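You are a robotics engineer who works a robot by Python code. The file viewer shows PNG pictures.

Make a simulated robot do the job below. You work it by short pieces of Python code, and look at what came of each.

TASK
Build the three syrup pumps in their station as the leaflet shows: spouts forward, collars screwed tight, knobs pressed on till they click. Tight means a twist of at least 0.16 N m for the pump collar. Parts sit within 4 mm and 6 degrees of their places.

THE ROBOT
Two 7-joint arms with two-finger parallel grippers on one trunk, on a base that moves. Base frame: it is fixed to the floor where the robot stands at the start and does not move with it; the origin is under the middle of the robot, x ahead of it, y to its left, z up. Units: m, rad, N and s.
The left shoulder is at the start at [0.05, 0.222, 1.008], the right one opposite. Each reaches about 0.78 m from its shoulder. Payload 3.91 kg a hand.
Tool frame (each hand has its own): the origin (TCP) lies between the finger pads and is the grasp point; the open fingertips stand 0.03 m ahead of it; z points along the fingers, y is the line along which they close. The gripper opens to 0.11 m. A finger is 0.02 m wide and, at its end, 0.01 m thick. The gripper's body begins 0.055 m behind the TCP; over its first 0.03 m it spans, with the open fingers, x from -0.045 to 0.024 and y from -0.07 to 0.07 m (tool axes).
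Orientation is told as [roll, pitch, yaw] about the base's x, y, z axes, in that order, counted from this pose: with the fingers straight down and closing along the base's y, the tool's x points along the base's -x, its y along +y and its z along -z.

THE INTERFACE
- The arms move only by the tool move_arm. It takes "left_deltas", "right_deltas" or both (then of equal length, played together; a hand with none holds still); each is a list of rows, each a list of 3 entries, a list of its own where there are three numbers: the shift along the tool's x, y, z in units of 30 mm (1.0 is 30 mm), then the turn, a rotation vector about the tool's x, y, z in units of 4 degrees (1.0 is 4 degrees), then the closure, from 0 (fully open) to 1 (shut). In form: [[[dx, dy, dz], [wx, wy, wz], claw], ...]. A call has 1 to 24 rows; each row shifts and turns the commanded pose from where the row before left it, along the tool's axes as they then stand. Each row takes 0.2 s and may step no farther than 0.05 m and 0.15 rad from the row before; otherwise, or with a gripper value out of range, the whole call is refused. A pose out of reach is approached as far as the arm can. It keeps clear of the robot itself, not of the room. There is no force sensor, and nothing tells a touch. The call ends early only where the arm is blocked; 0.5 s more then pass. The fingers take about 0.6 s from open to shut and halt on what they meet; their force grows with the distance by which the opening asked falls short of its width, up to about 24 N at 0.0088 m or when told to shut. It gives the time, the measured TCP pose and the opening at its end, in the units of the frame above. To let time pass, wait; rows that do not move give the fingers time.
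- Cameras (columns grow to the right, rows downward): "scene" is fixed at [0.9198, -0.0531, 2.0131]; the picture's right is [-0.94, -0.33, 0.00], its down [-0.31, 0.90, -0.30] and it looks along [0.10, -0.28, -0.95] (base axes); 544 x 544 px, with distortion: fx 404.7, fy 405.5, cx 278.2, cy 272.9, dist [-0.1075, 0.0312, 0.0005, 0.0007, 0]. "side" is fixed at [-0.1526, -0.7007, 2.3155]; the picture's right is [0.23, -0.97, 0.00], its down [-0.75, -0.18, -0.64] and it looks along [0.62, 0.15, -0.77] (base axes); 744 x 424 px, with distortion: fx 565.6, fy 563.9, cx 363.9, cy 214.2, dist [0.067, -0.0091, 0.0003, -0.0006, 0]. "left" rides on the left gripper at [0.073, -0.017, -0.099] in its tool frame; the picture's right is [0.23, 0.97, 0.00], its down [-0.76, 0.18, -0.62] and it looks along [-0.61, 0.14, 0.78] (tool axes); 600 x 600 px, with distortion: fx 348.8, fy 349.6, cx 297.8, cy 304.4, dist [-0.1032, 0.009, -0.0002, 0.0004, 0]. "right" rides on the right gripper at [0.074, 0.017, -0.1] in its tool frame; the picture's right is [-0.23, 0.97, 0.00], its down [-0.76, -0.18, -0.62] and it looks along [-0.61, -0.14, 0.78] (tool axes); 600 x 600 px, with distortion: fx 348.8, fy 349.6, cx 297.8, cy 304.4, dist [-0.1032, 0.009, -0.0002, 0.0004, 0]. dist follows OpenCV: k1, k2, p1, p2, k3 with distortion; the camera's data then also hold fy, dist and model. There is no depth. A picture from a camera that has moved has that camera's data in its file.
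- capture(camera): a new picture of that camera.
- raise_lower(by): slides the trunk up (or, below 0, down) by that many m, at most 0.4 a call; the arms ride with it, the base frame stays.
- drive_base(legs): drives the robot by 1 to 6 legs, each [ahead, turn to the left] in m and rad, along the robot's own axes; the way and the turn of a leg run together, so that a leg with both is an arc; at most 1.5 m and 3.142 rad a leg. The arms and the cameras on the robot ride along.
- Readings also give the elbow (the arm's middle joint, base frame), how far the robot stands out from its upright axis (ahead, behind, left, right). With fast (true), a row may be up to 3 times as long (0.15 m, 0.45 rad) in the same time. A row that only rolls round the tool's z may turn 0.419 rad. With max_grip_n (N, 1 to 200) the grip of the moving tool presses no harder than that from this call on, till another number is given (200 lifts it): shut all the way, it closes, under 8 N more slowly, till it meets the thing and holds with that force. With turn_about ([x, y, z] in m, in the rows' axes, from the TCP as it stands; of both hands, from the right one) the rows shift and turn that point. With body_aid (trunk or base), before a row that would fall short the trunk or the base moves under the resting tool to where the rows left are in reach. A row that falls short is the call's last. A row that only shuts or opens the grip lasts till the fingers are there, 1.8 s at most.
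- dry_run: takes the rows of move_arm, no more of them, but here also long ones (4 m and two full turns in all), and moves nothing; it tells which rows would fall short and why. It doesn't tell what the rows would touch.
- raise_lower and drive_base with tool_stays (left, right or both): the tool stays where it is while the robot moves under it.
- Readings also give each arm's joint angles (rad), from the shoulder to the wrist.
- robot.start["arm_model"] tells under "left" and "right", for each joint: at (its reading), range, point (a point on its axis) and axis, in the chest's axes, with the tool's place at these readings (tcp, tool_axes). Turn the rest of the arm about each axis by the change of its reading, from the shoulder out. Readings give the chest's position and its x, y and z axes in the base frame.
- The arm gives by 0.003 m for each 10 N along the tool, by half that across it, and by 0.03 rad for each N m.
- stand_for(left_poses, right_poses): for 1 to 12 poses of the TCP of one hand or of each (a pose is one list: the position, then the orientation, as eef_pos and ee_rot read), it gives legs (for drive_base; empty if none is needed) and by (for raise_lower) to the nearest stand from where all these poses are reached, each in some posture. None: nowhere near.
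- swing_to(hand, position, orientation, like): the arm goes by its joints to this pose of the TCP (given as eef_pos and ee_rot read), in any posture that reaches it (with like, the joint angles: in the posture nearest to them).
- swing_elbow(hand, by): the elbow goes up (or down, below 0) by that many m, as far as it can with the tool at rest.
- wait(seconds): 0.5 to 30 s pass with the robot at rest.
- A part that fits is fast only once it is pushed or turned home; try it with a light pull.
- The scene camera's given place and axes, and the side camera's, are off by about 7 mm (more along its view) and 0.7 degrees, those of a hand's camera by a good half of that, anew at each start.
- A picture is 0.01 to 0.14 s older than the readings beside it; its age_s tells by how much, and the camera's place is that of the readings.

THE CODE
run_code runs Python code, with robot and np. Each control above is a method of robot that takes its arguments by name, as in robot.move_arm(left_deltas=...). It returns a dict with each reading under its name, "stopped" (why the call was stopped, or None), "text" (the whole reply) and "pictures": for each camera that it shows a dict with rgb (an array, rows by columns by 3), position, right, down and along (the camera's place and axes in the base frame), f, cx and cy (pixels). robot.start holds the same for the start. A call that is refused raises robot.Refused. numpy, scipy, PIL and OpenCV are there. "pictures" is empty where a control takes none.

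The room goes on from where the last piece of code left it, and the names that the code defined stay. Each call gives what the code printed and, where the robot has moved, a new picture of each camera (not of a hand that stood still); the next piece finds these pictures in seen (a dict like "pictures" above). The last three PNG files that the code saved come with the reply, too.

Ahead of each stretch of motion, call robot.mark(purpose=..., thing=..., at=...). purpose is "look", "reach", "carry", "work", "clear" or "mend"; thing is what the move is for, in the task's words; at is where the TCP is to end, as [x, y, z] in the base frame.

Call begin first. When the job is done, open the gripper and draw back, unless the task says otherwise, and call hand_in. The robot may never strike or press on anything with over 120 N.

Request:
begin()

```text
The code runs in /workdir/runs/start0.
t: 0.0
left_eef_pos: [0.3664, 0.1689, 1.0601]
left_ee_rot: [0.001, 0.0, 0.001]
left_opening: 0.1097
left_joint angles: [2.032, 0.716, -1.323, 1.77, 2.065, -2.011, 1.215]
left_elbow: [0.2597, 0.403, 1.1186]
right_eef_pos: [0.3248, -0.1044, 1.0544]
right_ee_rot: [0.002, 0.0, 0.0]
right_opening: 0.1099
right_joint angles: [1.944, 0.539, -1.162, 1.866, -1.042, 2.011, -1.625]
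right_elbow: [0.2925, -0.3591, 1.1104]
trunk travel left (down, up): [-0.25, 0.232]
robot x, y, heading: [0.0006, 0.0033, -0.001]
stands out: [0.412, 0.293, 0.47, 0.426]
chest position: [0.0003, -0.0007, 1.0081]
chest axes: [[1.0, 0.0, 0.0], [0.0, 1.0, 0.0], [0.0, 0.0, 1.0]]
at 0 s; pictures: scene, right, left, side
```

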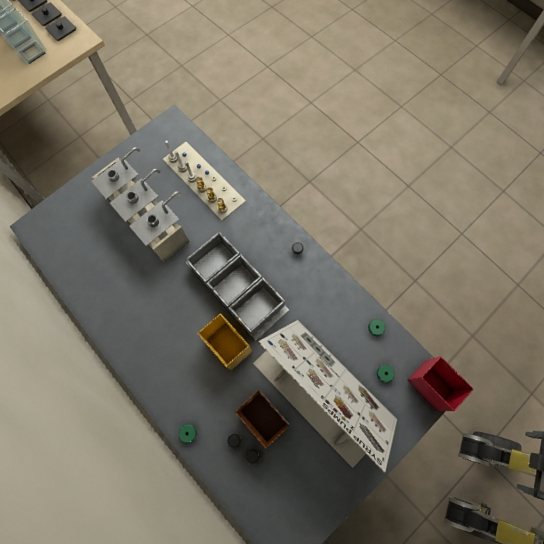

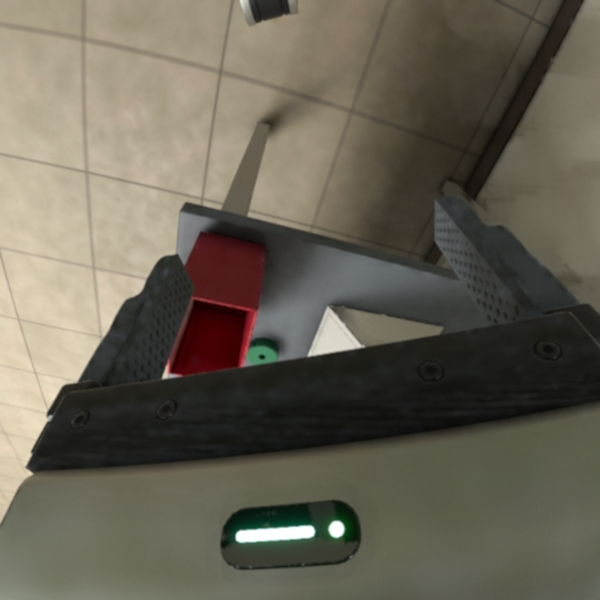

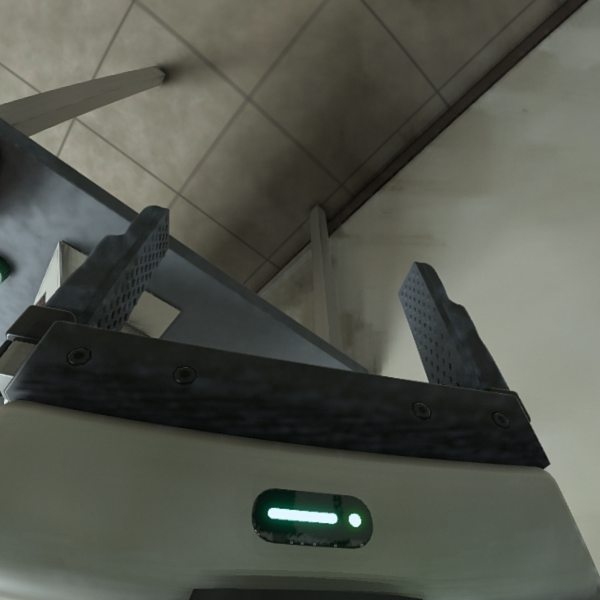

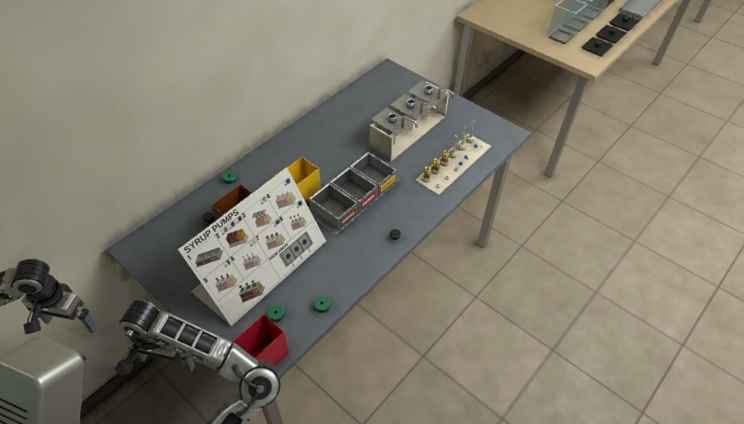

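```python
from PIL import Image
import cv2, json
print(robot.start.keys())
for k,v in robot.start.items():
    if k not in('pictures','text'): print(k, v)
P0=robot.start['pictures']
for k,v in P0.items():
    print(k,{a:b for a,b in v.items() if a!='rgb'})
def crop(p,box,s,name,rot=0):
    im=Image.fromarray(p['rgb'] if isinstance(p,dict) else p).crop(box)
    im=im.resize((int(im.width*s),int(im.height*s)),Image.LANCZOS)
    if rot: im=im.rotate(rot,expand=True,resample=Image.BICUBIC)
    im.save(name)
crop(P0['side'],(165,155,345,335),6,'a.png')
crop(P0['side'],(295,65,515,245),5,'b.png')
crop(P0['scene'],(75,125,305,355),5,'c.png')
```

```text
dict_keys(['stopped', 'text', 't', 'left_eef_pos', 'left_ee_rot', 'left_opening', 'left_joint angles', 'left_elbow', 'right_eef_pos', 'right_ee_rot', 'right_opening', 'right_joint angles', 'right_elbow', 'trunk travel left (down, up)', 'robot x, y, heading', 'stands out', 'chest position', 'chest axes', 'pictures', 'arm_model'])
stopped None
t 0.0
left_eef_pos [0.3664, 0.1689, 1.0601]
left_ee_rot [0.001, 0.0, 0.001]
left_opening 0.1097
left_joint angles [2.032, 0.716, -1.323, 1.77, 2.065, -2.011, 1.215]
left_elbow [0.2597, 0.403, 1.1186]
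right_eef_pos [0.3248, -0.1044, 1.0544]
right_ee_rot [0.002, 0.0, 0.0]
right_opening 0.1099
right_joint angles [1.944, 0.539, -1.162, 1.866, -1.042, 2.011, -1.625]
right_elbow [0.2925, -0.3591, 1.1104]
trunk travel left (down, up) [-0.25, 0.232]
robot x, y, heading [0.0006, 0.0033, -0.001]
stands out [0.412, 0.293, 0.47, 0.426]
chest position [0.0003, -0.0007, 1.0081]
chest axes [[1.0, 0.0, 0.0], [0.0, 1.0, 0.0], [0.0, 0.0, 1.0]]
arm_model {'left': {'at': [2.03209, 0.71541, -1.32331, 1.77064, 2.0649, -2.0101, 1.21405], 'range': [[-1.15192, 2.96706], [-0.40143, 2.56563], [-2.56563, 2.56563], [0.03491, 2.51327], [-2.86234, 2.86234], [-2.00713, 2.00713], [-3.00197, 3.00197]], 'point': [[0.05, 0.1578, 0.0], [0.05, 0.2222, 0.0], [0.1103, 0.2808, 0.03], [0.2604, 0.4028, 0.11], [0.3047, 0.3347, 0.1578], [0.3668, 0.1687, 0.2412], [0.3668, 0.1687, 0.1862]], 'axis': [[0.0, -1.0, 0.0], [-0.445, 0.0, 0.8955], [-0.6759, -0.656, -0.3359], [0.5754, -0.1848, -0.7967], [-0.3173, 0.8474, -0.4257], [-0.9366, -0.3505, 0.0002], [0.0, 0.0005, 1.0]], 'slides': [False, False, False, False, False, False, False], 'tcp': [0.3668, 0.1686, 0.0512], 'tool_axes': [[-1.0, -0.0013, 0.0], [-0.0013, 1.0, -0.0005], [0.0, -0.0005, -1.0]]}, 'right': {'at': [1.94447, 0.54, -1.16326, 1.86558, -1.04144, 2.00992, -1.62577], 'range': [[-1.15192, 2.96706], [-0.40143, 2.56563], [-2.56563, 2.56563], [0.03491, 2.51327], [-2.86234, 2.86234], [-2.00713, 2.00713], [-3.00197, 3.00197]], 'point': [[0.05, -0.1578, 0.0], [0.05, -0.2222, 0.0], [0.1213, -0.2681, 0.0279], [0.2935, -0.3595, 0.104], [0.3152, -0.2816, 0.1525], [0.325, -0.1048, 0.2361], [0.325, -0.1046, 0.1811]], 'axis': [[0.0, -1.0, 0.0], [0.365, 0.0, -0.931], [0.7985, -0.5141, 0.313], [-0.5248, -0.34, 0.7804], [0.0501, 0.9028, 0.4271], [-0.9985, 0.0555, -0.0002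], [0.0003, 0.0021, -1.0]], 'slides': [False, False, False, False, False, False, False], 'tcp': [0.325, -0.1044, 0.0461], 'tool_axes': [[-1.0, 0.0006, -0.0003], [0.0006, 1.0, 0.0021], [0.0003, 0.0021, -1.0]]}}
scene {'position': array([ 0.9198, -0.0531,  2.0131]), 'right': array([-0.9445, -0.3286,  0.    ]), 'down': array([-0.3134,  0.9006, -0.301 ]), 'along': array([ 0.0989, -0.2843, -0.9536]), 'f': 404.7, 'cx': 278.2, 'cy': 272.9, 'fy': 405.5, 'dist': array([-0.1075,  0.0312,  0.0005,  0.0007,  0.    ]), 'model': 'radial', 'age_s': 0.027}
right {'position': array([ 0.2507, -0.0877,  1.1526]), 'right': array([0.2283, 0.9736, 0.0021]), 'down': array([ 0.761 , -0.1798,  0.6232]), 'along': array([ 0.6071, -0.1407, -0.782 ]), 'f': 348.8, 'cx': 297.8, 'cy': 304.4, 'fy': 349.6, 'dist': array([-0.1032,  0.009 , -0.0002,  0.0004,  0.    ]), 'model': 'radial', 'age_s': 0.05}
left {'position': array([0.2944, 0.1523, 1.1576]), 'right': array([-2.290e-01,  9.734e-01, -6.000e-04]), 'down': array([0.761 , 0.1794, 0.6234]), 'along': array([ 0.607 ,  0.1423, -0.7818]), 'f': 348.8, 'cx': 297.8, 'cy': 304.4, 'fy': 349.6, 'dist': array([-0.1032,  0.009 , -0.0002,  0.0004,  0.    ]), 'model': 'radial', 'age_s': 0.052}
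side {'position': array([-0.1526, -0.7007,  2.3155]), 'right': array([ 0.2333, -0.9724,  0.    ]), 'down': array([-0.7494, -0.1798, -0.6372]), 'along': array([ 0.6196,  0.1487, -0.7707]), 'f': 565.6, 'cx': 363.9, 'cy': 214.2, 'fy': 563.9, 'dist': array([ 0.067 , -0.0091,  0.0003, -0.0006,  0.    ]), 'model': 'radial', 'age_s': 0.038}
at 0 s; pictures: a.png, b.png, c.png
```

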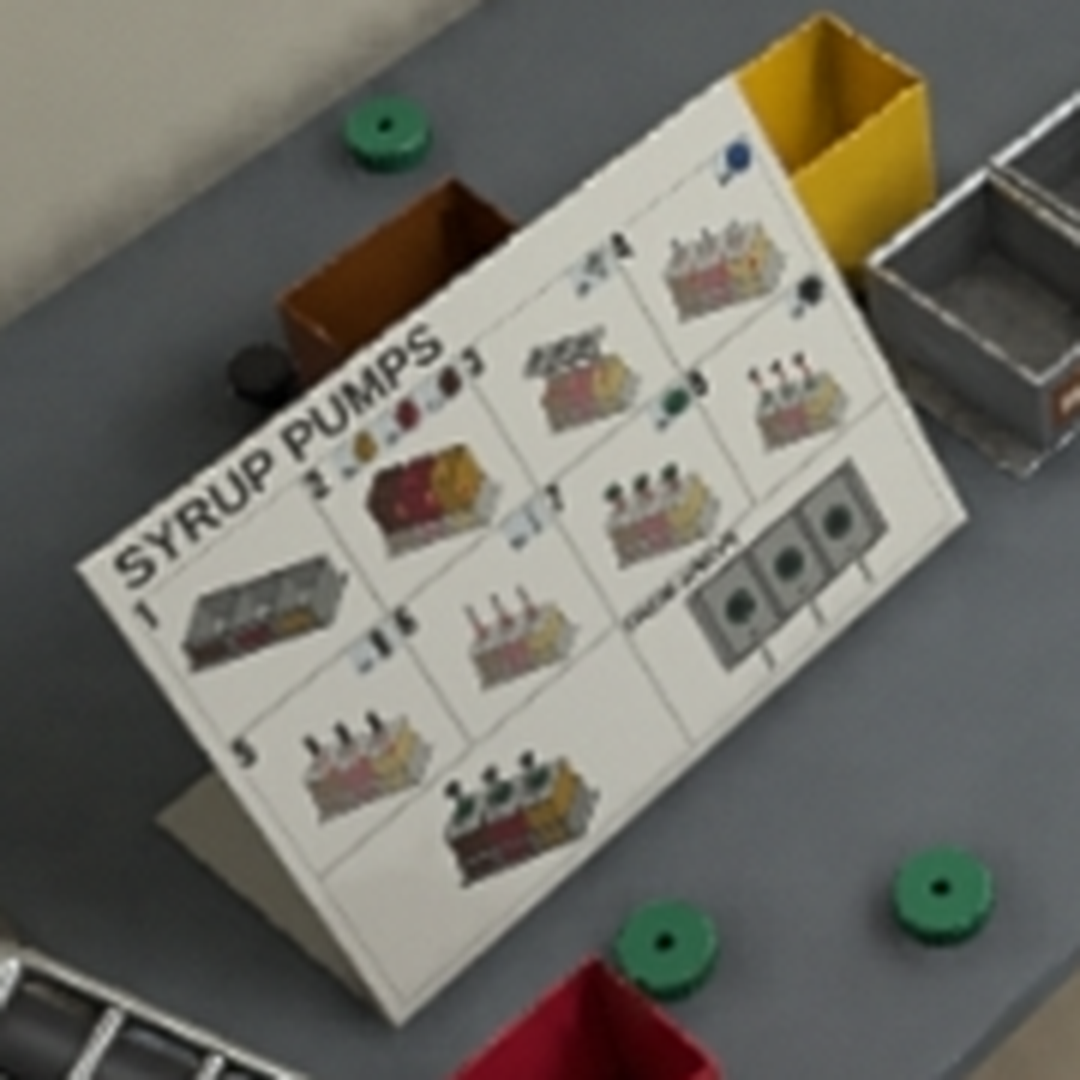

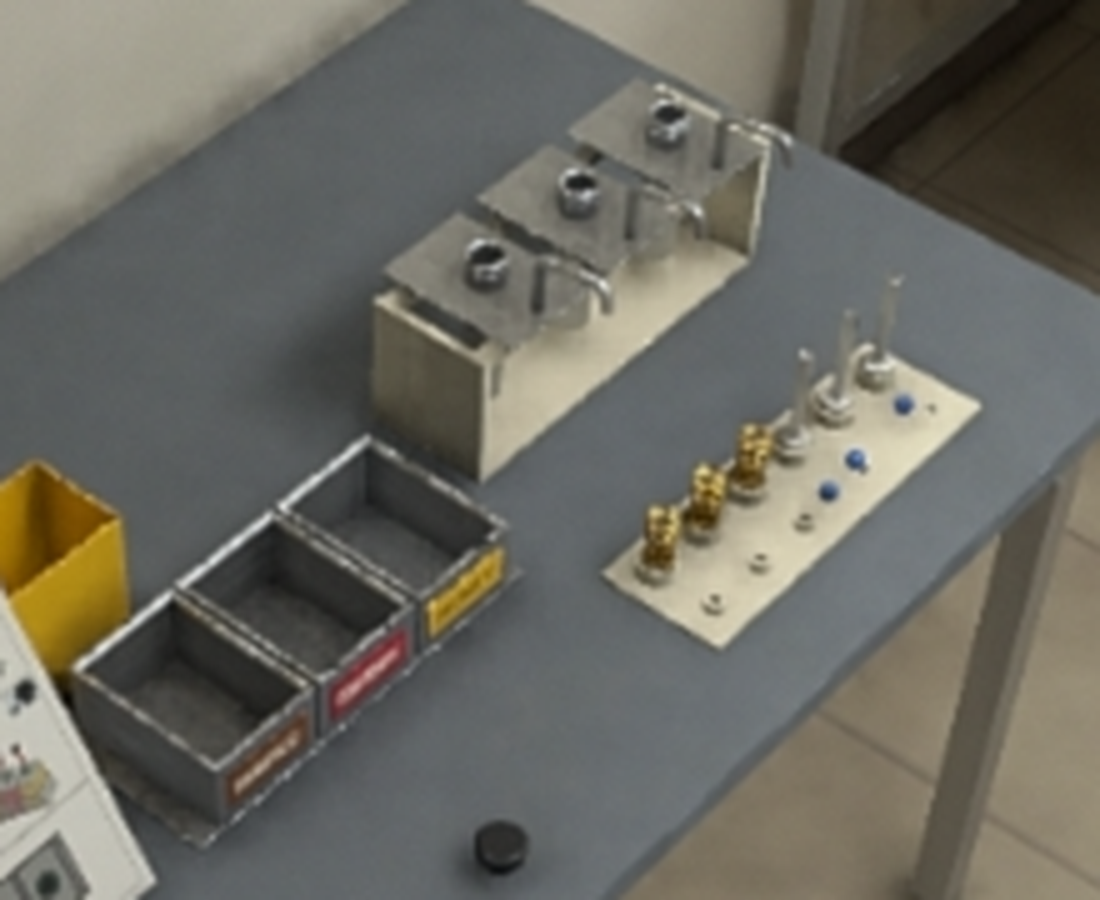

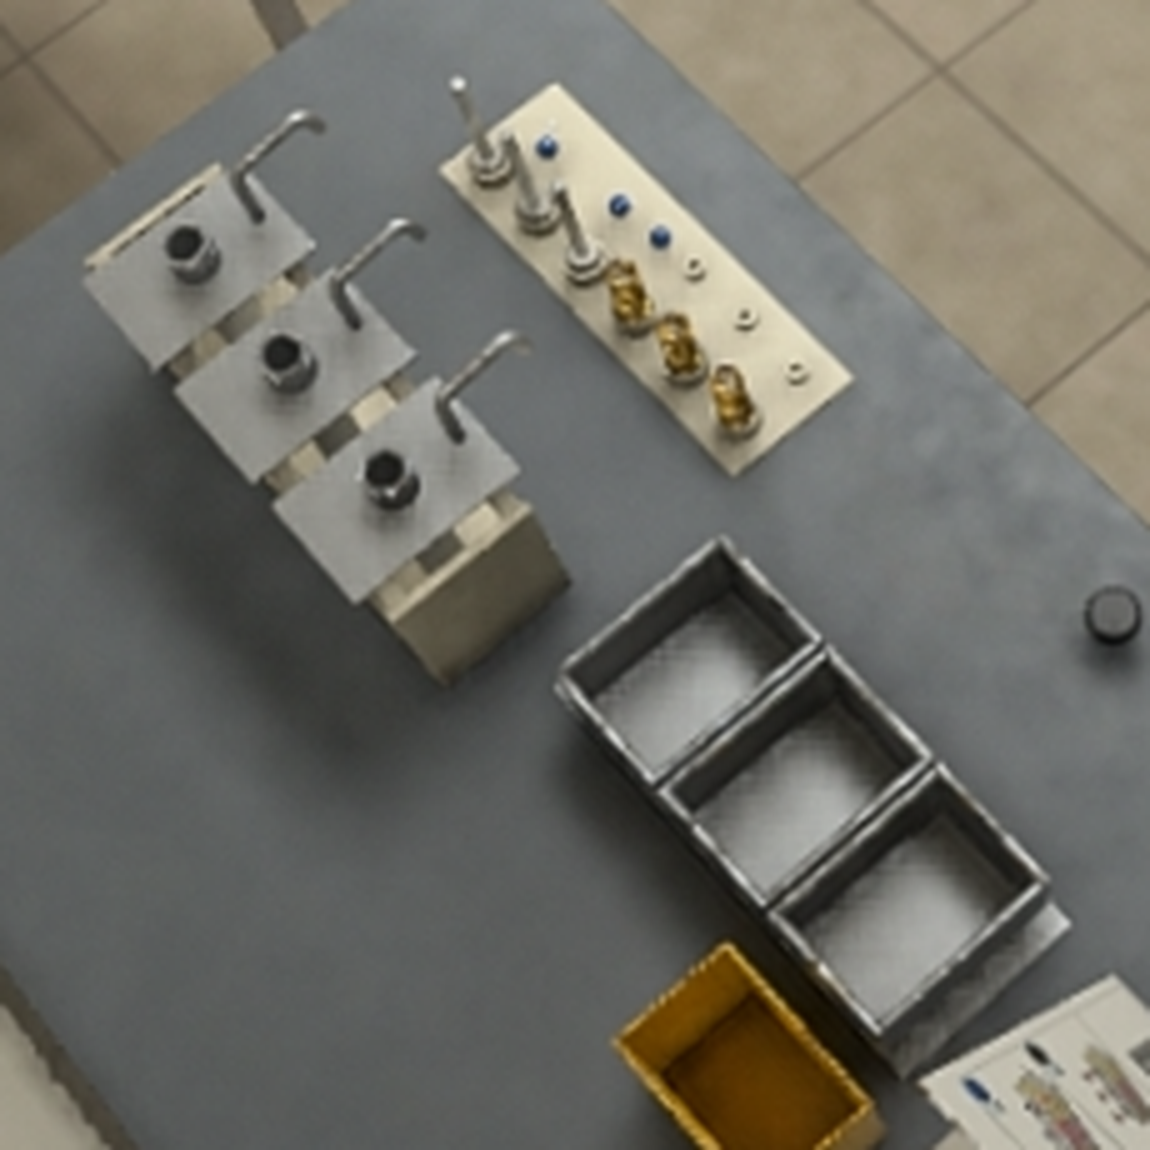

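```python
from scipy.spatial.transform import Rotation as Rot
from scipy.optimize import least_squares
np.set_printoptions(precision=4,suppress=True,linewidth=160)
def Kof(p): return np.array([[p['f'],0,p['cx']],[0,p['fy'],p['cy']],[0,0,1.]])
def Rof(p):
    R=np.array([p['right'],p['down'],p['along']],float).T
    u,s,vt=np.linalg.svd(R); return u@vt
def ray(p,uv):
    n=cv2.undistortPointsIter(np.array([[uv]],float),Kof(p),np.array(p['dist'],float),None,None,(3,50,1e-9))[0,0]
    d=Rof(p)@np.array([n[0],n[1],1]); return np.array(p['position'],float),d/np.linalg.norm(d)
def onz(p,uv,z):
    o,d=ray(p,uv); return o+d*(z-o[2])/d[2]
def proj(p,X):
    X=np.atleast_2d(np.array(X,float)); c=(X-p['position'])@Rof(p)
    return cv2.projectPoints(c,np.zeros(3),np.zeros(3),Kof(p),np.array(p['dist'],float))[0][:,0]
def tri(*obs):
    A=np.zeros((3,3));b=np.zeros(3);rs=[ray(p,uv) for p,uv in obs]
    for o,d in rs:
        M=np.eye(3)-np.outer(d,d);A+=M;b+=M@o
    X=np.linalg.solve(A,b)
    return X,[round(float(np.linalg.norm(np.cross(X-o,d))),4) for o,d in rs]
# average several frames of fixed cameras
def avg(cam,n=6):
    ps=[robot.capture(camera=cam)['pictures'][cam] for i in range(n)]
    p=dict(ps[-1]); p['rgb']=np.mean([q['rgb'].astype(float) for q in ps],0).round().astype(np.uint8); return p
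SC=avg('scene');SD=avg('side')
def fc(u,v): return (75+(u+.5)/5-.5,125+(v+.5)/5-.5)
def fb(u,v): return (295+(u+.5)/5-.5,65+(v+.5)/5-.5)
pairs={'trayNearL':(fc(853,378),fb(721,647)),'trayFarL':(fc(735,474),fb(602,574)),'trayNearR':(fc(556,84),fb(981,405)),
'ball1':(fc(660,237),fb(828,491)),'ball2':(fc(619,206),fb(855,459)),'ball3':(fc(546,147),fb(903,404)),
'neck1':(fc(385,470),fb(487,254)),'neck2':(fc(283,353),fb(578,183)),'neck3':(fc(186,244),fb(668,113)),
'rod3':(fc(458,84),fb(897,279)),'knob':(fc(1113,613),fb(502,843)),'stFR':(fc(722,537),fb(507,524)),'stBR':(fc(559,672),fb(367,436)),'stFL':(fc(1048,880),fb(219,768)),'stBL':(fc(880,1035),fb(73,668)),
'tabFR':((174.5,105),(532,132)),'tabBR':((9.5,227),(387,58))}
for k,(a,b) in pairs.items(): print(k,*tri((SC,a),(SD,b)))
crop(SC,(170,300,490,500),4,'a.png')
crop(SD,(150,140,410,400),4,'b.png')
```

```text
trayNearL [ 1.2472 -0.6416  0.7634] [0.006, 0.006]
trayFarL [ 1.2955 -0.5449  0.7682] [0.0053, 0.0053]
trayNearR [ 1.5438 -0.8002  0.7637] [0.0085, 0.0085]
ball1 [ 1.4138 -0.697   0.774 ] [0.0063, 0.0063]
ball2 [ 1.4524 -0.7122  0.7736] [0.0072, 0.0072]
ball3 [ 1.5229 -0.7413  0.7727] [0.007, 0.007]
neck1 [ 1.4505 -0.4189  0.9235] [0.0057, 0.0057]
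neck2 [ 1.5449 -0.47    0.9245] [0.0059, 0.0059]
neck3 [ 1.6417 -0.5218  0.9243] [0.0078, 0.0078]
rod3 [ 1.557  -0.718   0.8661] [0.0078, 0.0078]
knob [ 1.0196 -0.5258  0.7828] [0.0032, 0.0032]
stFR [ 1.2672 -0.4755  0.8338] [0.005, 0.005]
stBR [ 1.3283 -0.3567  0.8383] [0.005, 0.005]
stFL [ 0.9989 -0.3321  0.8335] [0.0039, 0.0039]
stBL [ 1.0611 -0.2108  0.8353] [0.0034, 0.0034]
tabFR [ 1.6634 -0.9507  0.7557] [0.0129, 0.0129]
tabBR [ 2.0116 -0.2819  0.7645] [0.0107, 0.0107]
at 0 s; pictures: a.png, b.png
```

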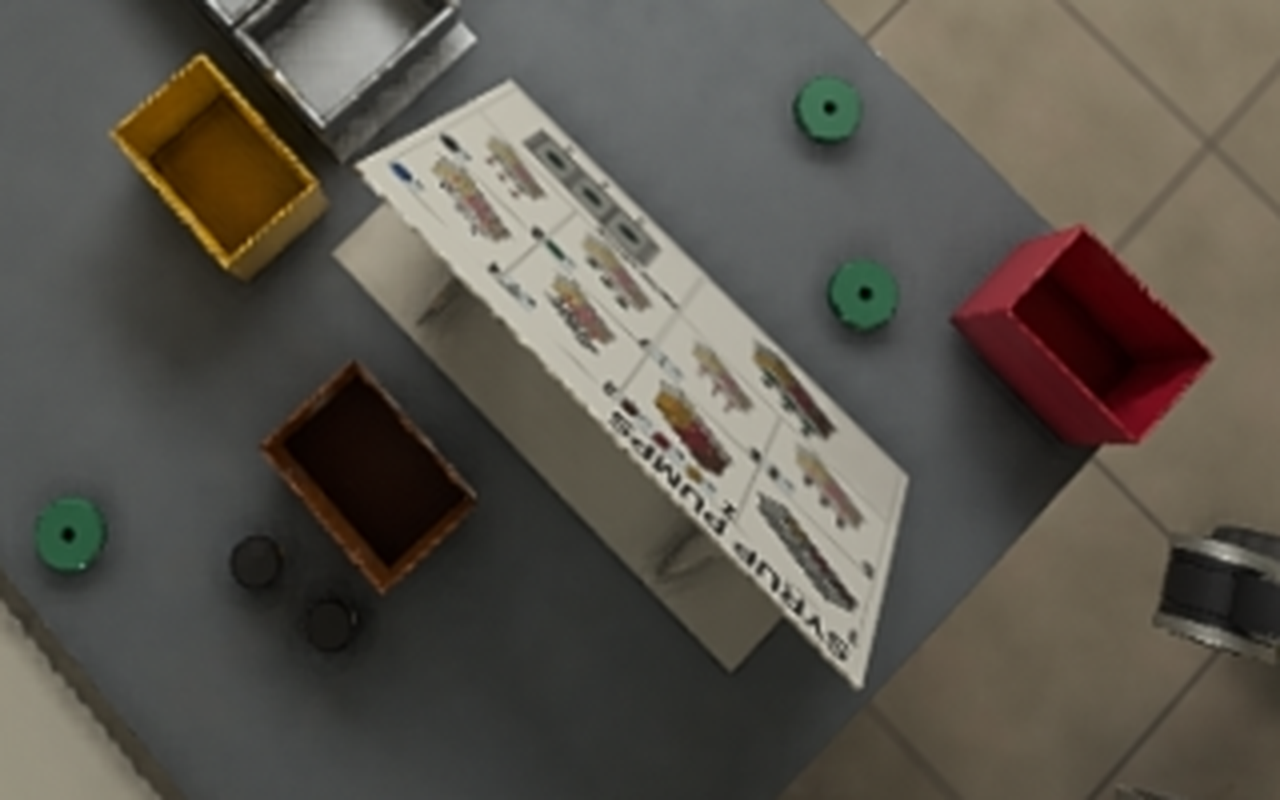

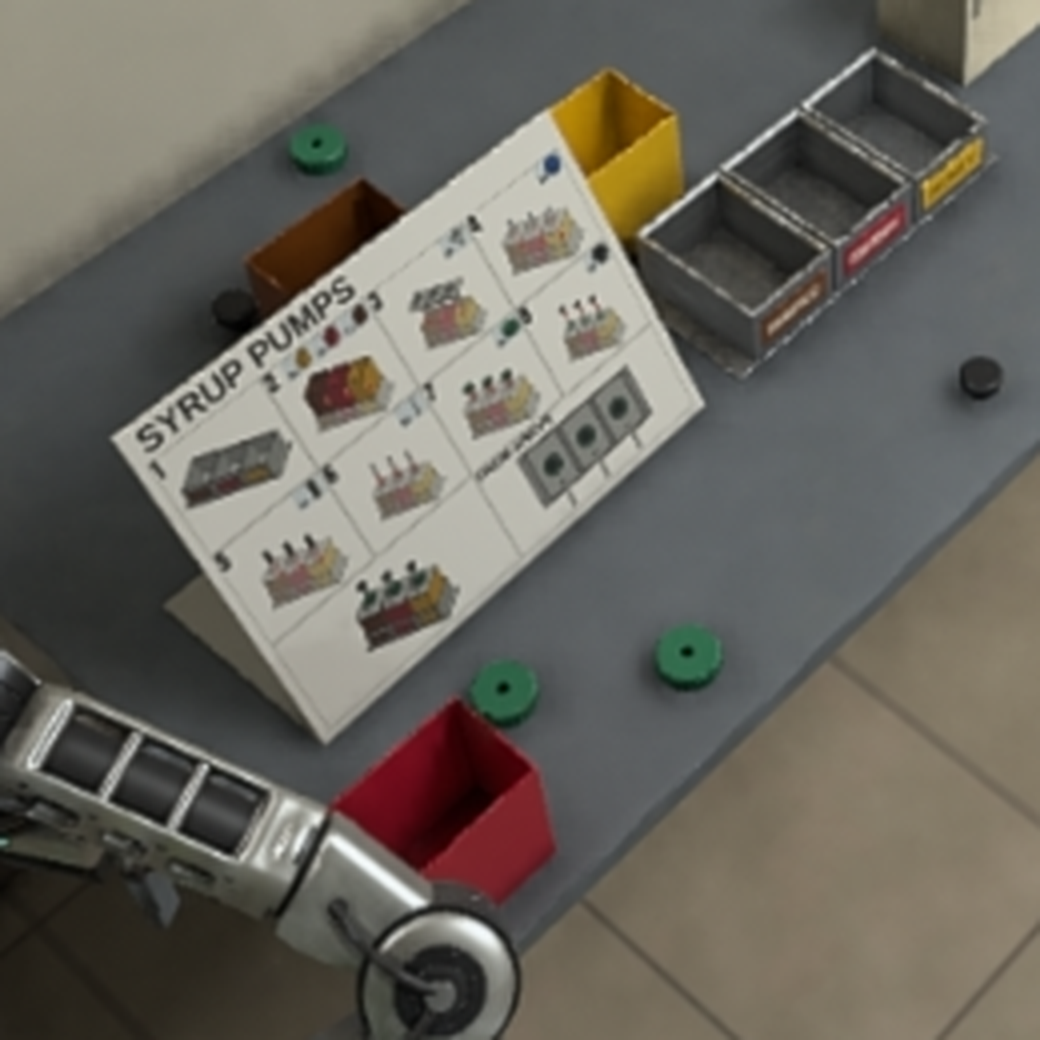

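```python
def fa(u,v): return (170+(u+.5)/4-.5,300+(v+.5)/4-.5)
def fd(u,v): return (150+(u+.5)/4-.5,140+(v+.5)/4-.5)
pairs2={'col1':(fa(866,293),fd(503,688)),'col2':(fa(829,107),fd(687,652)),'col3':(fa(68,535),fd(317,143)),
'knobB':(fa(331,626),fd(232,305)),
'leafTL':(fa(861,688),fd(110,437)),'leafTR':(fa(356,164),fd(549,112)),'leafBL':(fa(908,474),fd(326,744)),'leafBR':(fa(511,80),fd(705,405)),'leafBaseBL':(fa(733,672),fd(163,606)),
'yel1':(fa(112,133),fd(610,68)),'yel2':(fa(203,55),fd(679,110)),
'br1':(fa(263,447),fd(361,179)),'br2':(fa(384,593),fd(246,262)),
'red1':(fa(1012,312),fd(457,700)),'red2':(fa(1082,226),fd(537,767))}
ang=np.arctan2(-0.4755+0.3321,1.2672-0.9989); print(np.degrees(ang))
ang=np.radians(-28.1)
U=np.array([np.cos(ang),np.sin(ang),0]);V=np.array([-np.sin(ang),np.cos(ang),0]);Z=np.array([0,0,1.])
RT=np.array([U,V,Z]).T
def T(X): return np.array(X)@RT
def B(t): return np.array(t)@RT.T
for k,(a,b) in {**pairs,**pairs2}.items():
    X,e=tri((SC,a),(SD,b)); print(k,X,T(X),e)
def ortho(p,u0,u1,v0,v1,z,res,name=None,grid=0.1):
    us=np.arange(u0,u1,res);vs=np.arange(v1,v0,-res)
    uu,vv=np.meshgrid(us,vs);X=B(np.stack([uu,vv,np.full_like(uu,z)],-1).reshape(-1,3))
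    c=(X-p['position'])@Rof(p); x=c[:,0]/c[:,2];y=c[:,1]/c[:,2];r2=x*x+y*y
    k1,k2,p1,p2,k3=p['dist'];g=1+k1*r2+k2*r2*r2
    px=p['f']*(x*g+2*p1*x*y+p2*(r2+2*x*x))+p['cx'];py=p['fy']*(y*g+p1*(r2+2*y*y)+2*p2*x*y)+p['cy']
    px[(c[:,2]<=0)|(r2>2.5)]=-10
    im=cv2.remap(p['rgb'],px.reshape(uu.shape).astype(np.float32),py.reshape(uu.shape).astype(np.float32),cv2.INTER_CUBIC)
    if grid:
        for g in np.arange(np.ceil(u0/grid)*grid,u1,grid):
            x=int(round((g-u0)/res));cv2.line(im,(x,0),(x,12),(0,255,255),1);cv2.putText(im,'%.3g'%g if abs(g)>1e-6 else '0',(x+2,22),0,0.4,(0,255,255))
        for g in np.arange(np.ceil(v0/grid)*grid,v1,grid):
            y=int(round((v1-g)/res));cv2.line(im,(0,y),(12,y),(0,255,255),1);cv2.putText(im,'%.3g'%g if abs(g)>1e-6 else '0',(14,y+4),0,0.4,(0,255,255))
    if name: Image.fromarray(im).save(name)
    return im
ortho(SC,0.1,2.1,-0.5,0.9,0.76,0.0015,'a.png');ortho(SD,-0.6,2.4,-1.2,1.1,0.0,0.0025,'b.png',0.2);
```

```text
-28.123449001760957
trayNearL [ 1.2472 -0.6416  0.7634] [1.4024 0.0214 0.7634] [0.006, 0.006]
trayFarL [ 1.2955 -0.5449  0.7682] [1.3995 0.1295 0.7682] [0.0053, 0.0053]
trayNearR [ 1.5438 -0.8002  0.7637] [1.7387 0.0213 0.7637] [0.0085, 0.0085]
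ball1 [ 1.4138 -0.697   0.774 ] [1.5754 0.0511 0.774 ] [0.0063, 0.0063]
ball2 [ 1.4524 -0.7122  0.7736] [1.6167 0.0559 0.7736] [0.0072, 0.0072]
ball3 [ 1.5229 -0.7413  0.7727] [1.6926 0.0634 0.7727] [0.007, 0.007]
neck1 [ 1.4505 -0.4189  0.9235] [1.4768 0.3137 0.9235] [0.0057, 0.0057]
neck2 [ 1.5449 -0.47    0.9245] [1.5842 0.3131 0.9245] [0.0059, 0.0059]
neck3 [ 1.6417 -0.5218  0.9243] [1.6939 0.313  0.9243] [0.0078, 0.0078]
rod3 [ 1.557  -0.718   0.8661] [1.7117 0.1    0.8661] [0.0078, 0.0078]
knob [ 1.0196 -0.5258  0.7828] [1.1471 0.0164 0.7828] [0.0032, 0.0032]
stFR [ 1.2672 -0.4755  0.8338] [1.3418 0.1774 0.8338] [0.005, 0.005]
stBR [ 1.3283 -0.3567  0.8383] [1.3398 0.311  0.8383] [0.005, 0.005]
stFL [ 0.9989 -0.3321  0.8335] [1.0376 0.1775 0.8335] [0.0039, 0.0039]
stBL [ 1.0611 -0.2108  0.8353] [1.0353 0.3138 0.8353] [0.0034, 0.0034]
tabFR [ 1.6634 -0.9507  0.7557] [ 1.9151 -0.0551  0.7557] [0.0129, 0.0129]
tabBR [ 2.0116 -0.2819  0.7645] [1.9072 0.6988 0.7645] [0.0107, 0.0107]
col1 [ 0.6391 -0.2309  0.7809] [0.6725 0.0974 0.7809] [0.0004, 0.0004]
col2 [ 0.7031 -0.3585  0.7787] [0.7891 0.0149 0.7787] [0.0007, 0.0007]
col3 [1.1374 0.1229 0.7911] [0.9454 0.6441 0.7911] [0.0016, 0.0016]
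knobB [0.9376 0.1177 0.7933] [0.7717 0.5455 0.7933] [0.0, 0.0]
leafTL [0.6377 0.0214 1.0307] [0.5524 0.3193 1.0307] [0.0021, 0.0021]
leafTR [ 1.0111 -0.1696  1.0281] [0.9718 0.3267 1.0281] [0.0014, 0.0014]
leafBL [ 0.5703 -0.1141  0.7679] [0.5568 0.1679 0.7679] [0.0011, 0.0011]
leafBR [ 0.9437 -0.3019  0.7689] [0.9747 0.1782 0.7689] [0.0024, 0.0024]
leafBaseBL [0.6547 0.0576 0.7687] [0.5504 0.3592 0.7687] [0.0004, 0.0004]
yel1 [ 1.1915 -0.15    0.8984] [1.1217 0.4289 0.8984] [0.0033, 0.0033]
yel2 [ 1.1522 -0.2235  0.9008] [1.1217 0.3455 0.9008] [0.0051, 0.0051]
br1 [1.0169 0.0125 0.8977] [0.8911 0.49   0.8977] [0.0005, 0.0005]
br2 [0.9111 0.0723 0.8932] [0.7696 0.4929 0.8932] [0.0009, 0.0009]
red1 [ 0.565  -0.2354  0.8913] [0.6093 0.0585 0.8913] [0.0014, 0.0014]
red2 [ 0.53   -0.3076  0.8882] [ 0.6125 -0.0217  0.8882] [0.0002, 0.0002]
at 0 s; pictures: a.png, b.png
```

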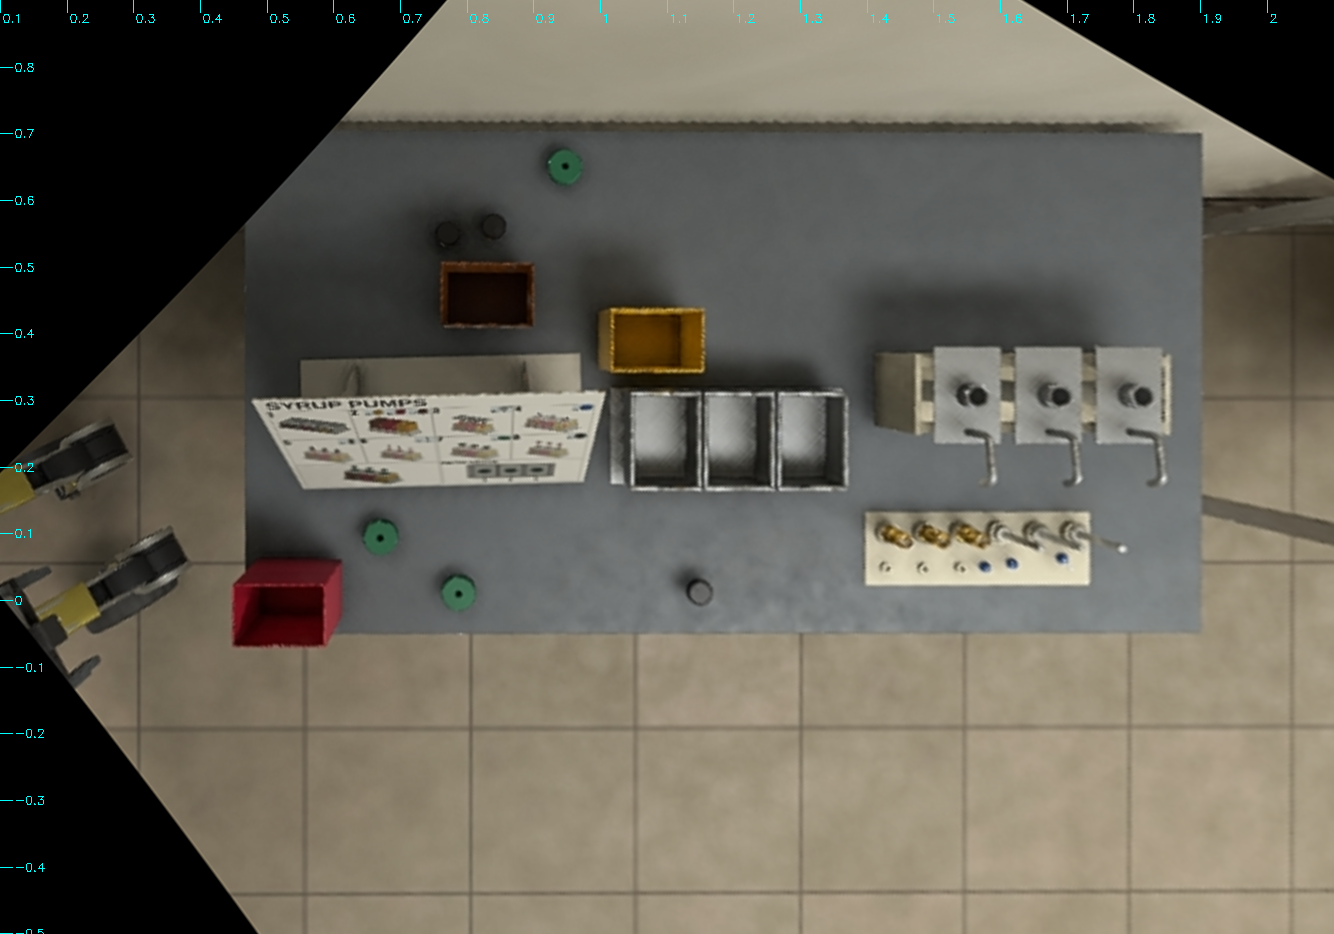

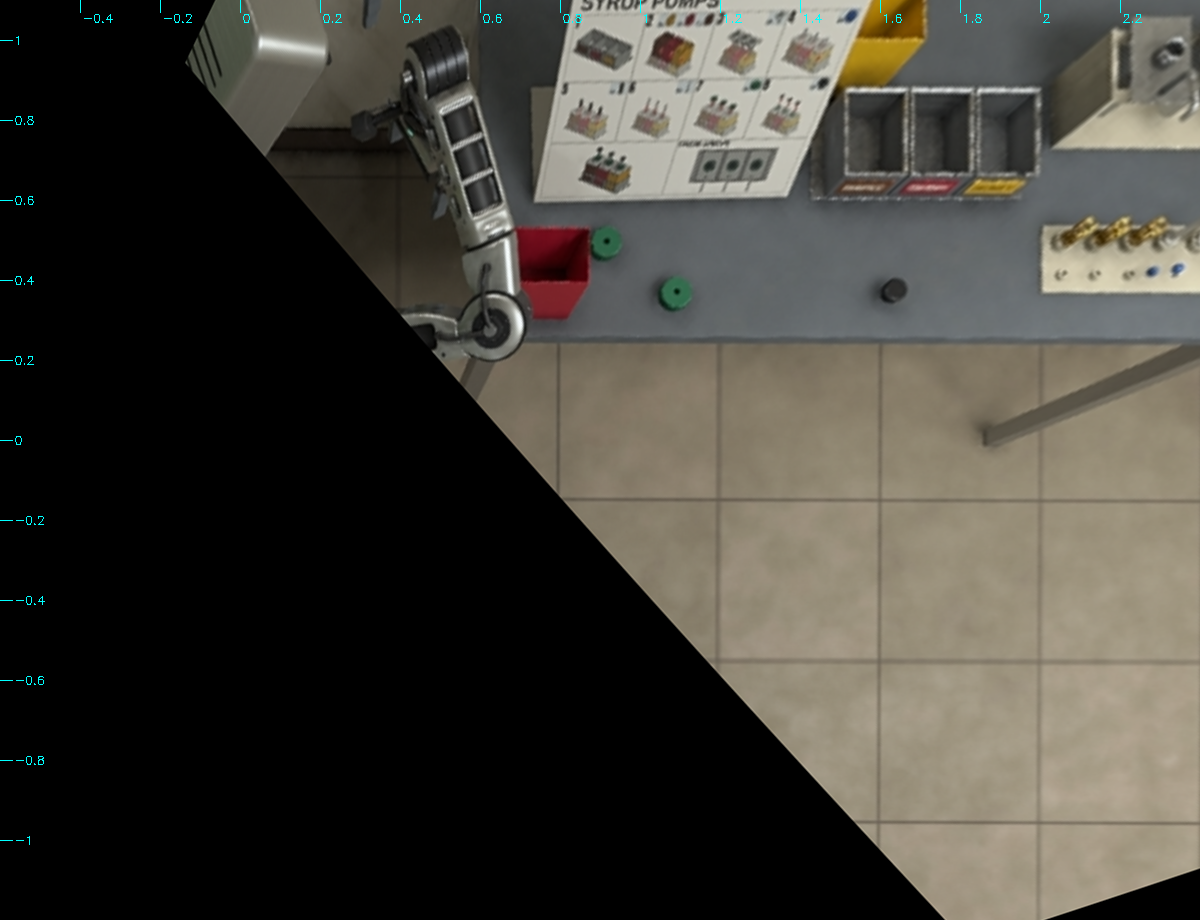

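```python
SD=avg('side',12)
src=np.float32([fd(110,437),fd(549,112),fd(705,405),fd(326,744)])
H=cv2.getPerspectiveTransform(np.float32([[0,0],[1260,0],[1260,900],[0,900]]),src)
im=cv2.warpPerspective(SD['rgb'],H,(1260,900),flags=cv2.INTER_LANCZOS4|cv2.WARP_INVERSE_MAP);Image.fromarray(im).save('a.png')
crop(SD,(0,230,330,424),4,'b.png')
pr=P0['right'];pl=P0['left']
for uv in [(245,24),(298,12),(270,22)]: print('wheel',onz(pr,uv,0.0),onz(pr,uv,0.08))
print('leg FL',T(onz(pr,(265,123),0)),'leg BL',T(onz(pl,(318,207),0)),T(onz(pl,(160,74),0)))
print('skirting',T(onz(pl,(500,75),0)),T(onz(pl,(440,125),0)),T(onz(pr,(540,60),0)))
def pose_rpy(yawT): return [0,0,ang+np.radians(yawT)]
print(robot.stand_for(left_poses=[list(B([0.945,0.644,0.785]))+pose_rpy(0)]))
print(robot.stand_for(left_poses=[list(B([0.83,0.45,0.89]))+pose_rpy(0)]))
print(robot.stand_for(right_poses=[list(B([1.69,0.313,0.92]))+pose_rpy(90),list(B([1.085,0.245,0.95]))+pose_rpy(90)]))
help(robot.move_arm)
print([m for m in dir(robot) if not m.startswith('_')])
```

```text
wheel [ 0.1724 -0.2136  0.    ] [ 0.1779 -0.2049  0.08  ]
wheel [ 0.1793 -0.0683  0.    ] [ 0.1843 -0.0696  0.08  ]
wheel [ 0.1845 -0.1468  0.    ] [ 0.1891 -0.1427  0.08  ]
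leg FL [0.4925 0.0007 0.    ] leg BL [0.5085 0.6481 0.    ] [ 0.5046  0.0164 -0.    ]
skirting [-0.1619  0.7592  0.    ] [0.0539 0.7436 0.    ] [0.0861 0.7299 0.    ]
{'stopped': None, 'text': 'legs: [[0.0, 0.38], [0.4039, 0.0], [0.0, -1.428]]\nby: 0.0', 'legs': [[0.0, 0.38], [0.4039, 0.0], [0.0, -1.428]], 'by': 0.0, 'pictures': {}}
{'stopped': None, 'text': 'legs: [[0.0, 0.321], [0.4743, 0.0], [0.0, -0.845]]\nby: 0.0', 'legs': [[0.0, 0.321], [0.4743, 0.0], [0.0, -0.845]], 'by': 0.0, 'pictures': {}}
{'stopped': None, 'text': 'legs: [[0.0, -0.702], [1.2772, 0.0], [0.0, 2.272]]\nby: 0.1', 'legs': [[0.0, -0.702], [1.2772, 0.0], [0.0, 2.272]], 'by': 0.1, 'pictures': {}}
Help on function call in module __main__:

call(**given)

['Refused', 'start']
at 0 s; pictures: scene, side, a.png, b.png
```

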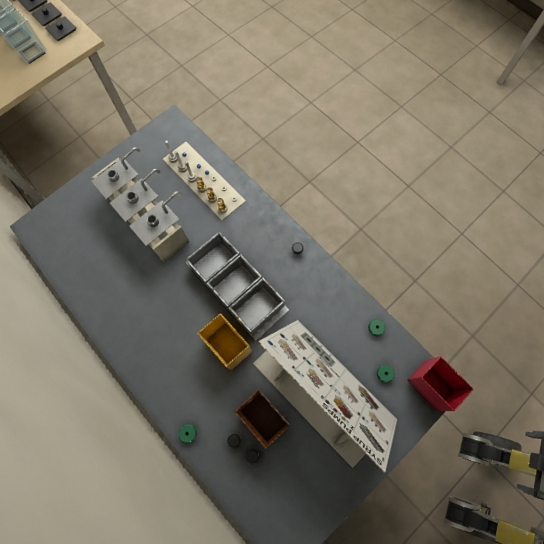

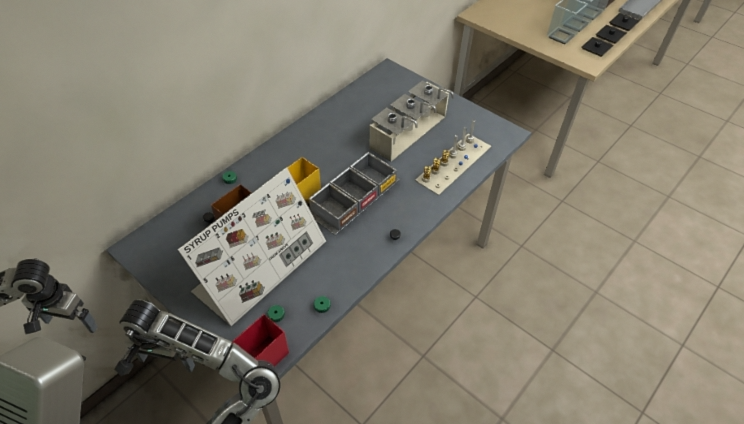

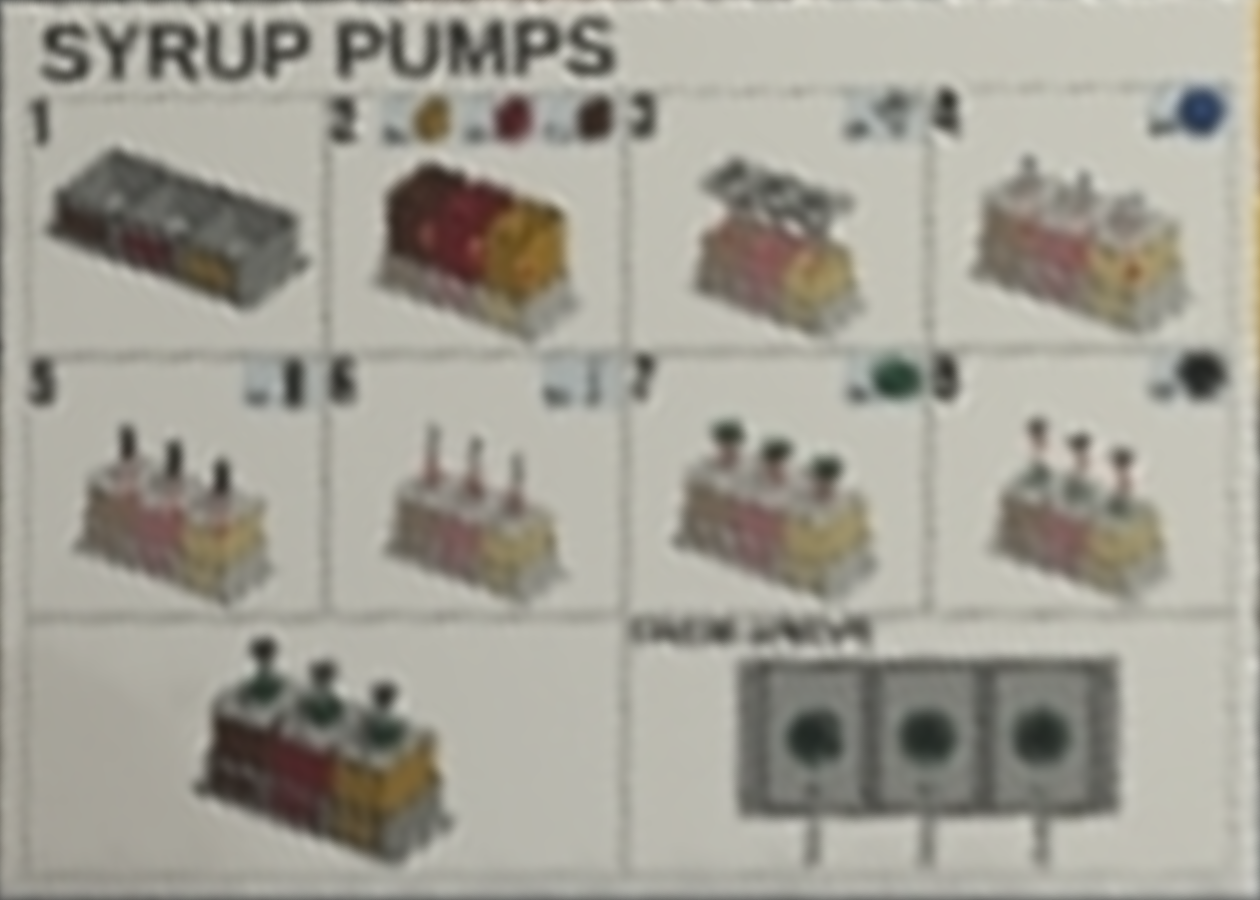

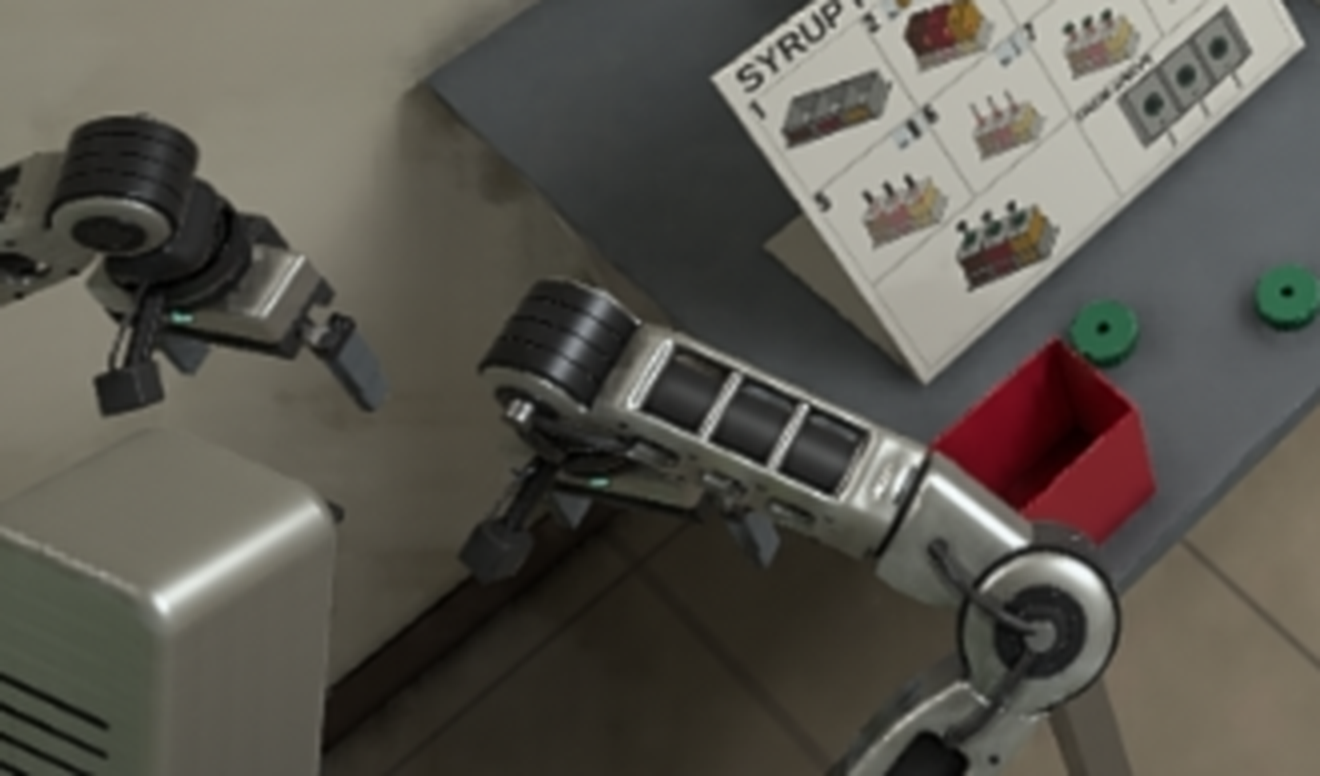

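```python
for z in (1.3,1.35,1.4,1.45,1.5,1.55):
    print(z,[onz(SD,(u/4,230+v/4),z)[:2] for u,v in [(-5,520),(150,425),(338,500),(160,605)]])
AM=robot.start['arm_model']
def fk(side,q,full=False):
    m=AM[side];R=np.eye(3);t=np.zeros(3);pts=[]
    for i in range(7):
        a=np.array(m['axis'][i]);a=a/np.linalg.norm(a);p=np.array(m['point'][i])
        pts.append(R@p+t)
        Ri=Rot.from_rotvec(a*(q[i]-m['at'][i])).as_matrix()
        t=t+R@(p-Ri@p);R=R@Ri
    P=R@np.array(m['tcp'])+t;RR=R@np.array(m['tool_axes']).T
    return (P,RR,np.array(pts)) if full else (P,RR)
R0=np.diag([-1.,1,-1])
def Rrpy(rpy): return Rot.from_euler('xyz',rpy).as_matrix()@R0
def RyawT(y): return Rrpy([0,0,ang+np.radians(y)])
def ik(side,P,R,q0=None):
    m=AM[side];rg=np.array(m['range']);q0=np.clip(np.array(m['at'] if q0 is None else q0),rg[:,0]+1e-3,rg[:,1]-1e-3)
    def f(q):
        p,r=fk(side,q);return np.r_[(p-P)*100,Rot.from_matrix(r@R.T).as_rotvec()*20,(q-q0)*0.02]
    s=least_squares(f,q0,bounds=(rg[:,0],rg[:,1]),max_nfev=80);return s.x,np.linalg.norm(s.fun[:6])
print(fk('left',AM['left']['at'],True))
crop(P0['right'],(200,0,360,80),6,'a.png')
crop(SC,(420,400,544,544),6,'b.png')
```

```text
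1.3 [array([0.1587, 0.0774]), array([0.2174, 0.038 ]), array([ 0.2016, -0.0699]), array([ 0.1379, -0.0205])]
1.35 [array([0.1434, 0.0391]), array([0.1991, 0.0016]), array([ 0.1841, -0.101 ]), array([ 0.1236, -0.054 ])]
1.4 [array([0.128 , 0.0008]), array([ 0.1809, -0.0347]), array([ 0.1667, -0.132 ]), array([ 0.1093, -0.0875])]
1.45 [array([ 0.1127, -0.0375]), array([ 0.1627, -0.0711]), array([ 0.1492, -0.1631]), array([ 0.095, -0.121])]
1.5 [array([ 0.0974, -0.0759]), array([ 0.1445, -0.1075]), array([ 0.1318, -0.1942]), array([ 0.0807, -0.1545])]
1.55 [array([ 0.0821, -0.1142]), array([ 0.1263, -0.1438]), array([ 0.1144, -0.2252]), array([ 0.0664, -0.188 ])]
(array([0.3668, 0.1686, 0.0512]), array([[-1.    , -0.0013,  0.    ],
       [-0.0013,  1.    , -0.0005],
       [ 0.    , -0.0005, -1.    ]]), array([[0.05  , 0.1578, 0.    ],
       [0.05  , 0.2222, 0.    ],
       [0.1103, 0.2808, 0.03  ],
       [0.2604, 0.4028, 0.11  ],
       [0.3047, 0.3347, 0.1578],
       [0.3668, 0.1687, 0.2412],
       [0.3668, 0.1687, 0.1862]]))
at 0 s; pictures: a.png, b.png
```

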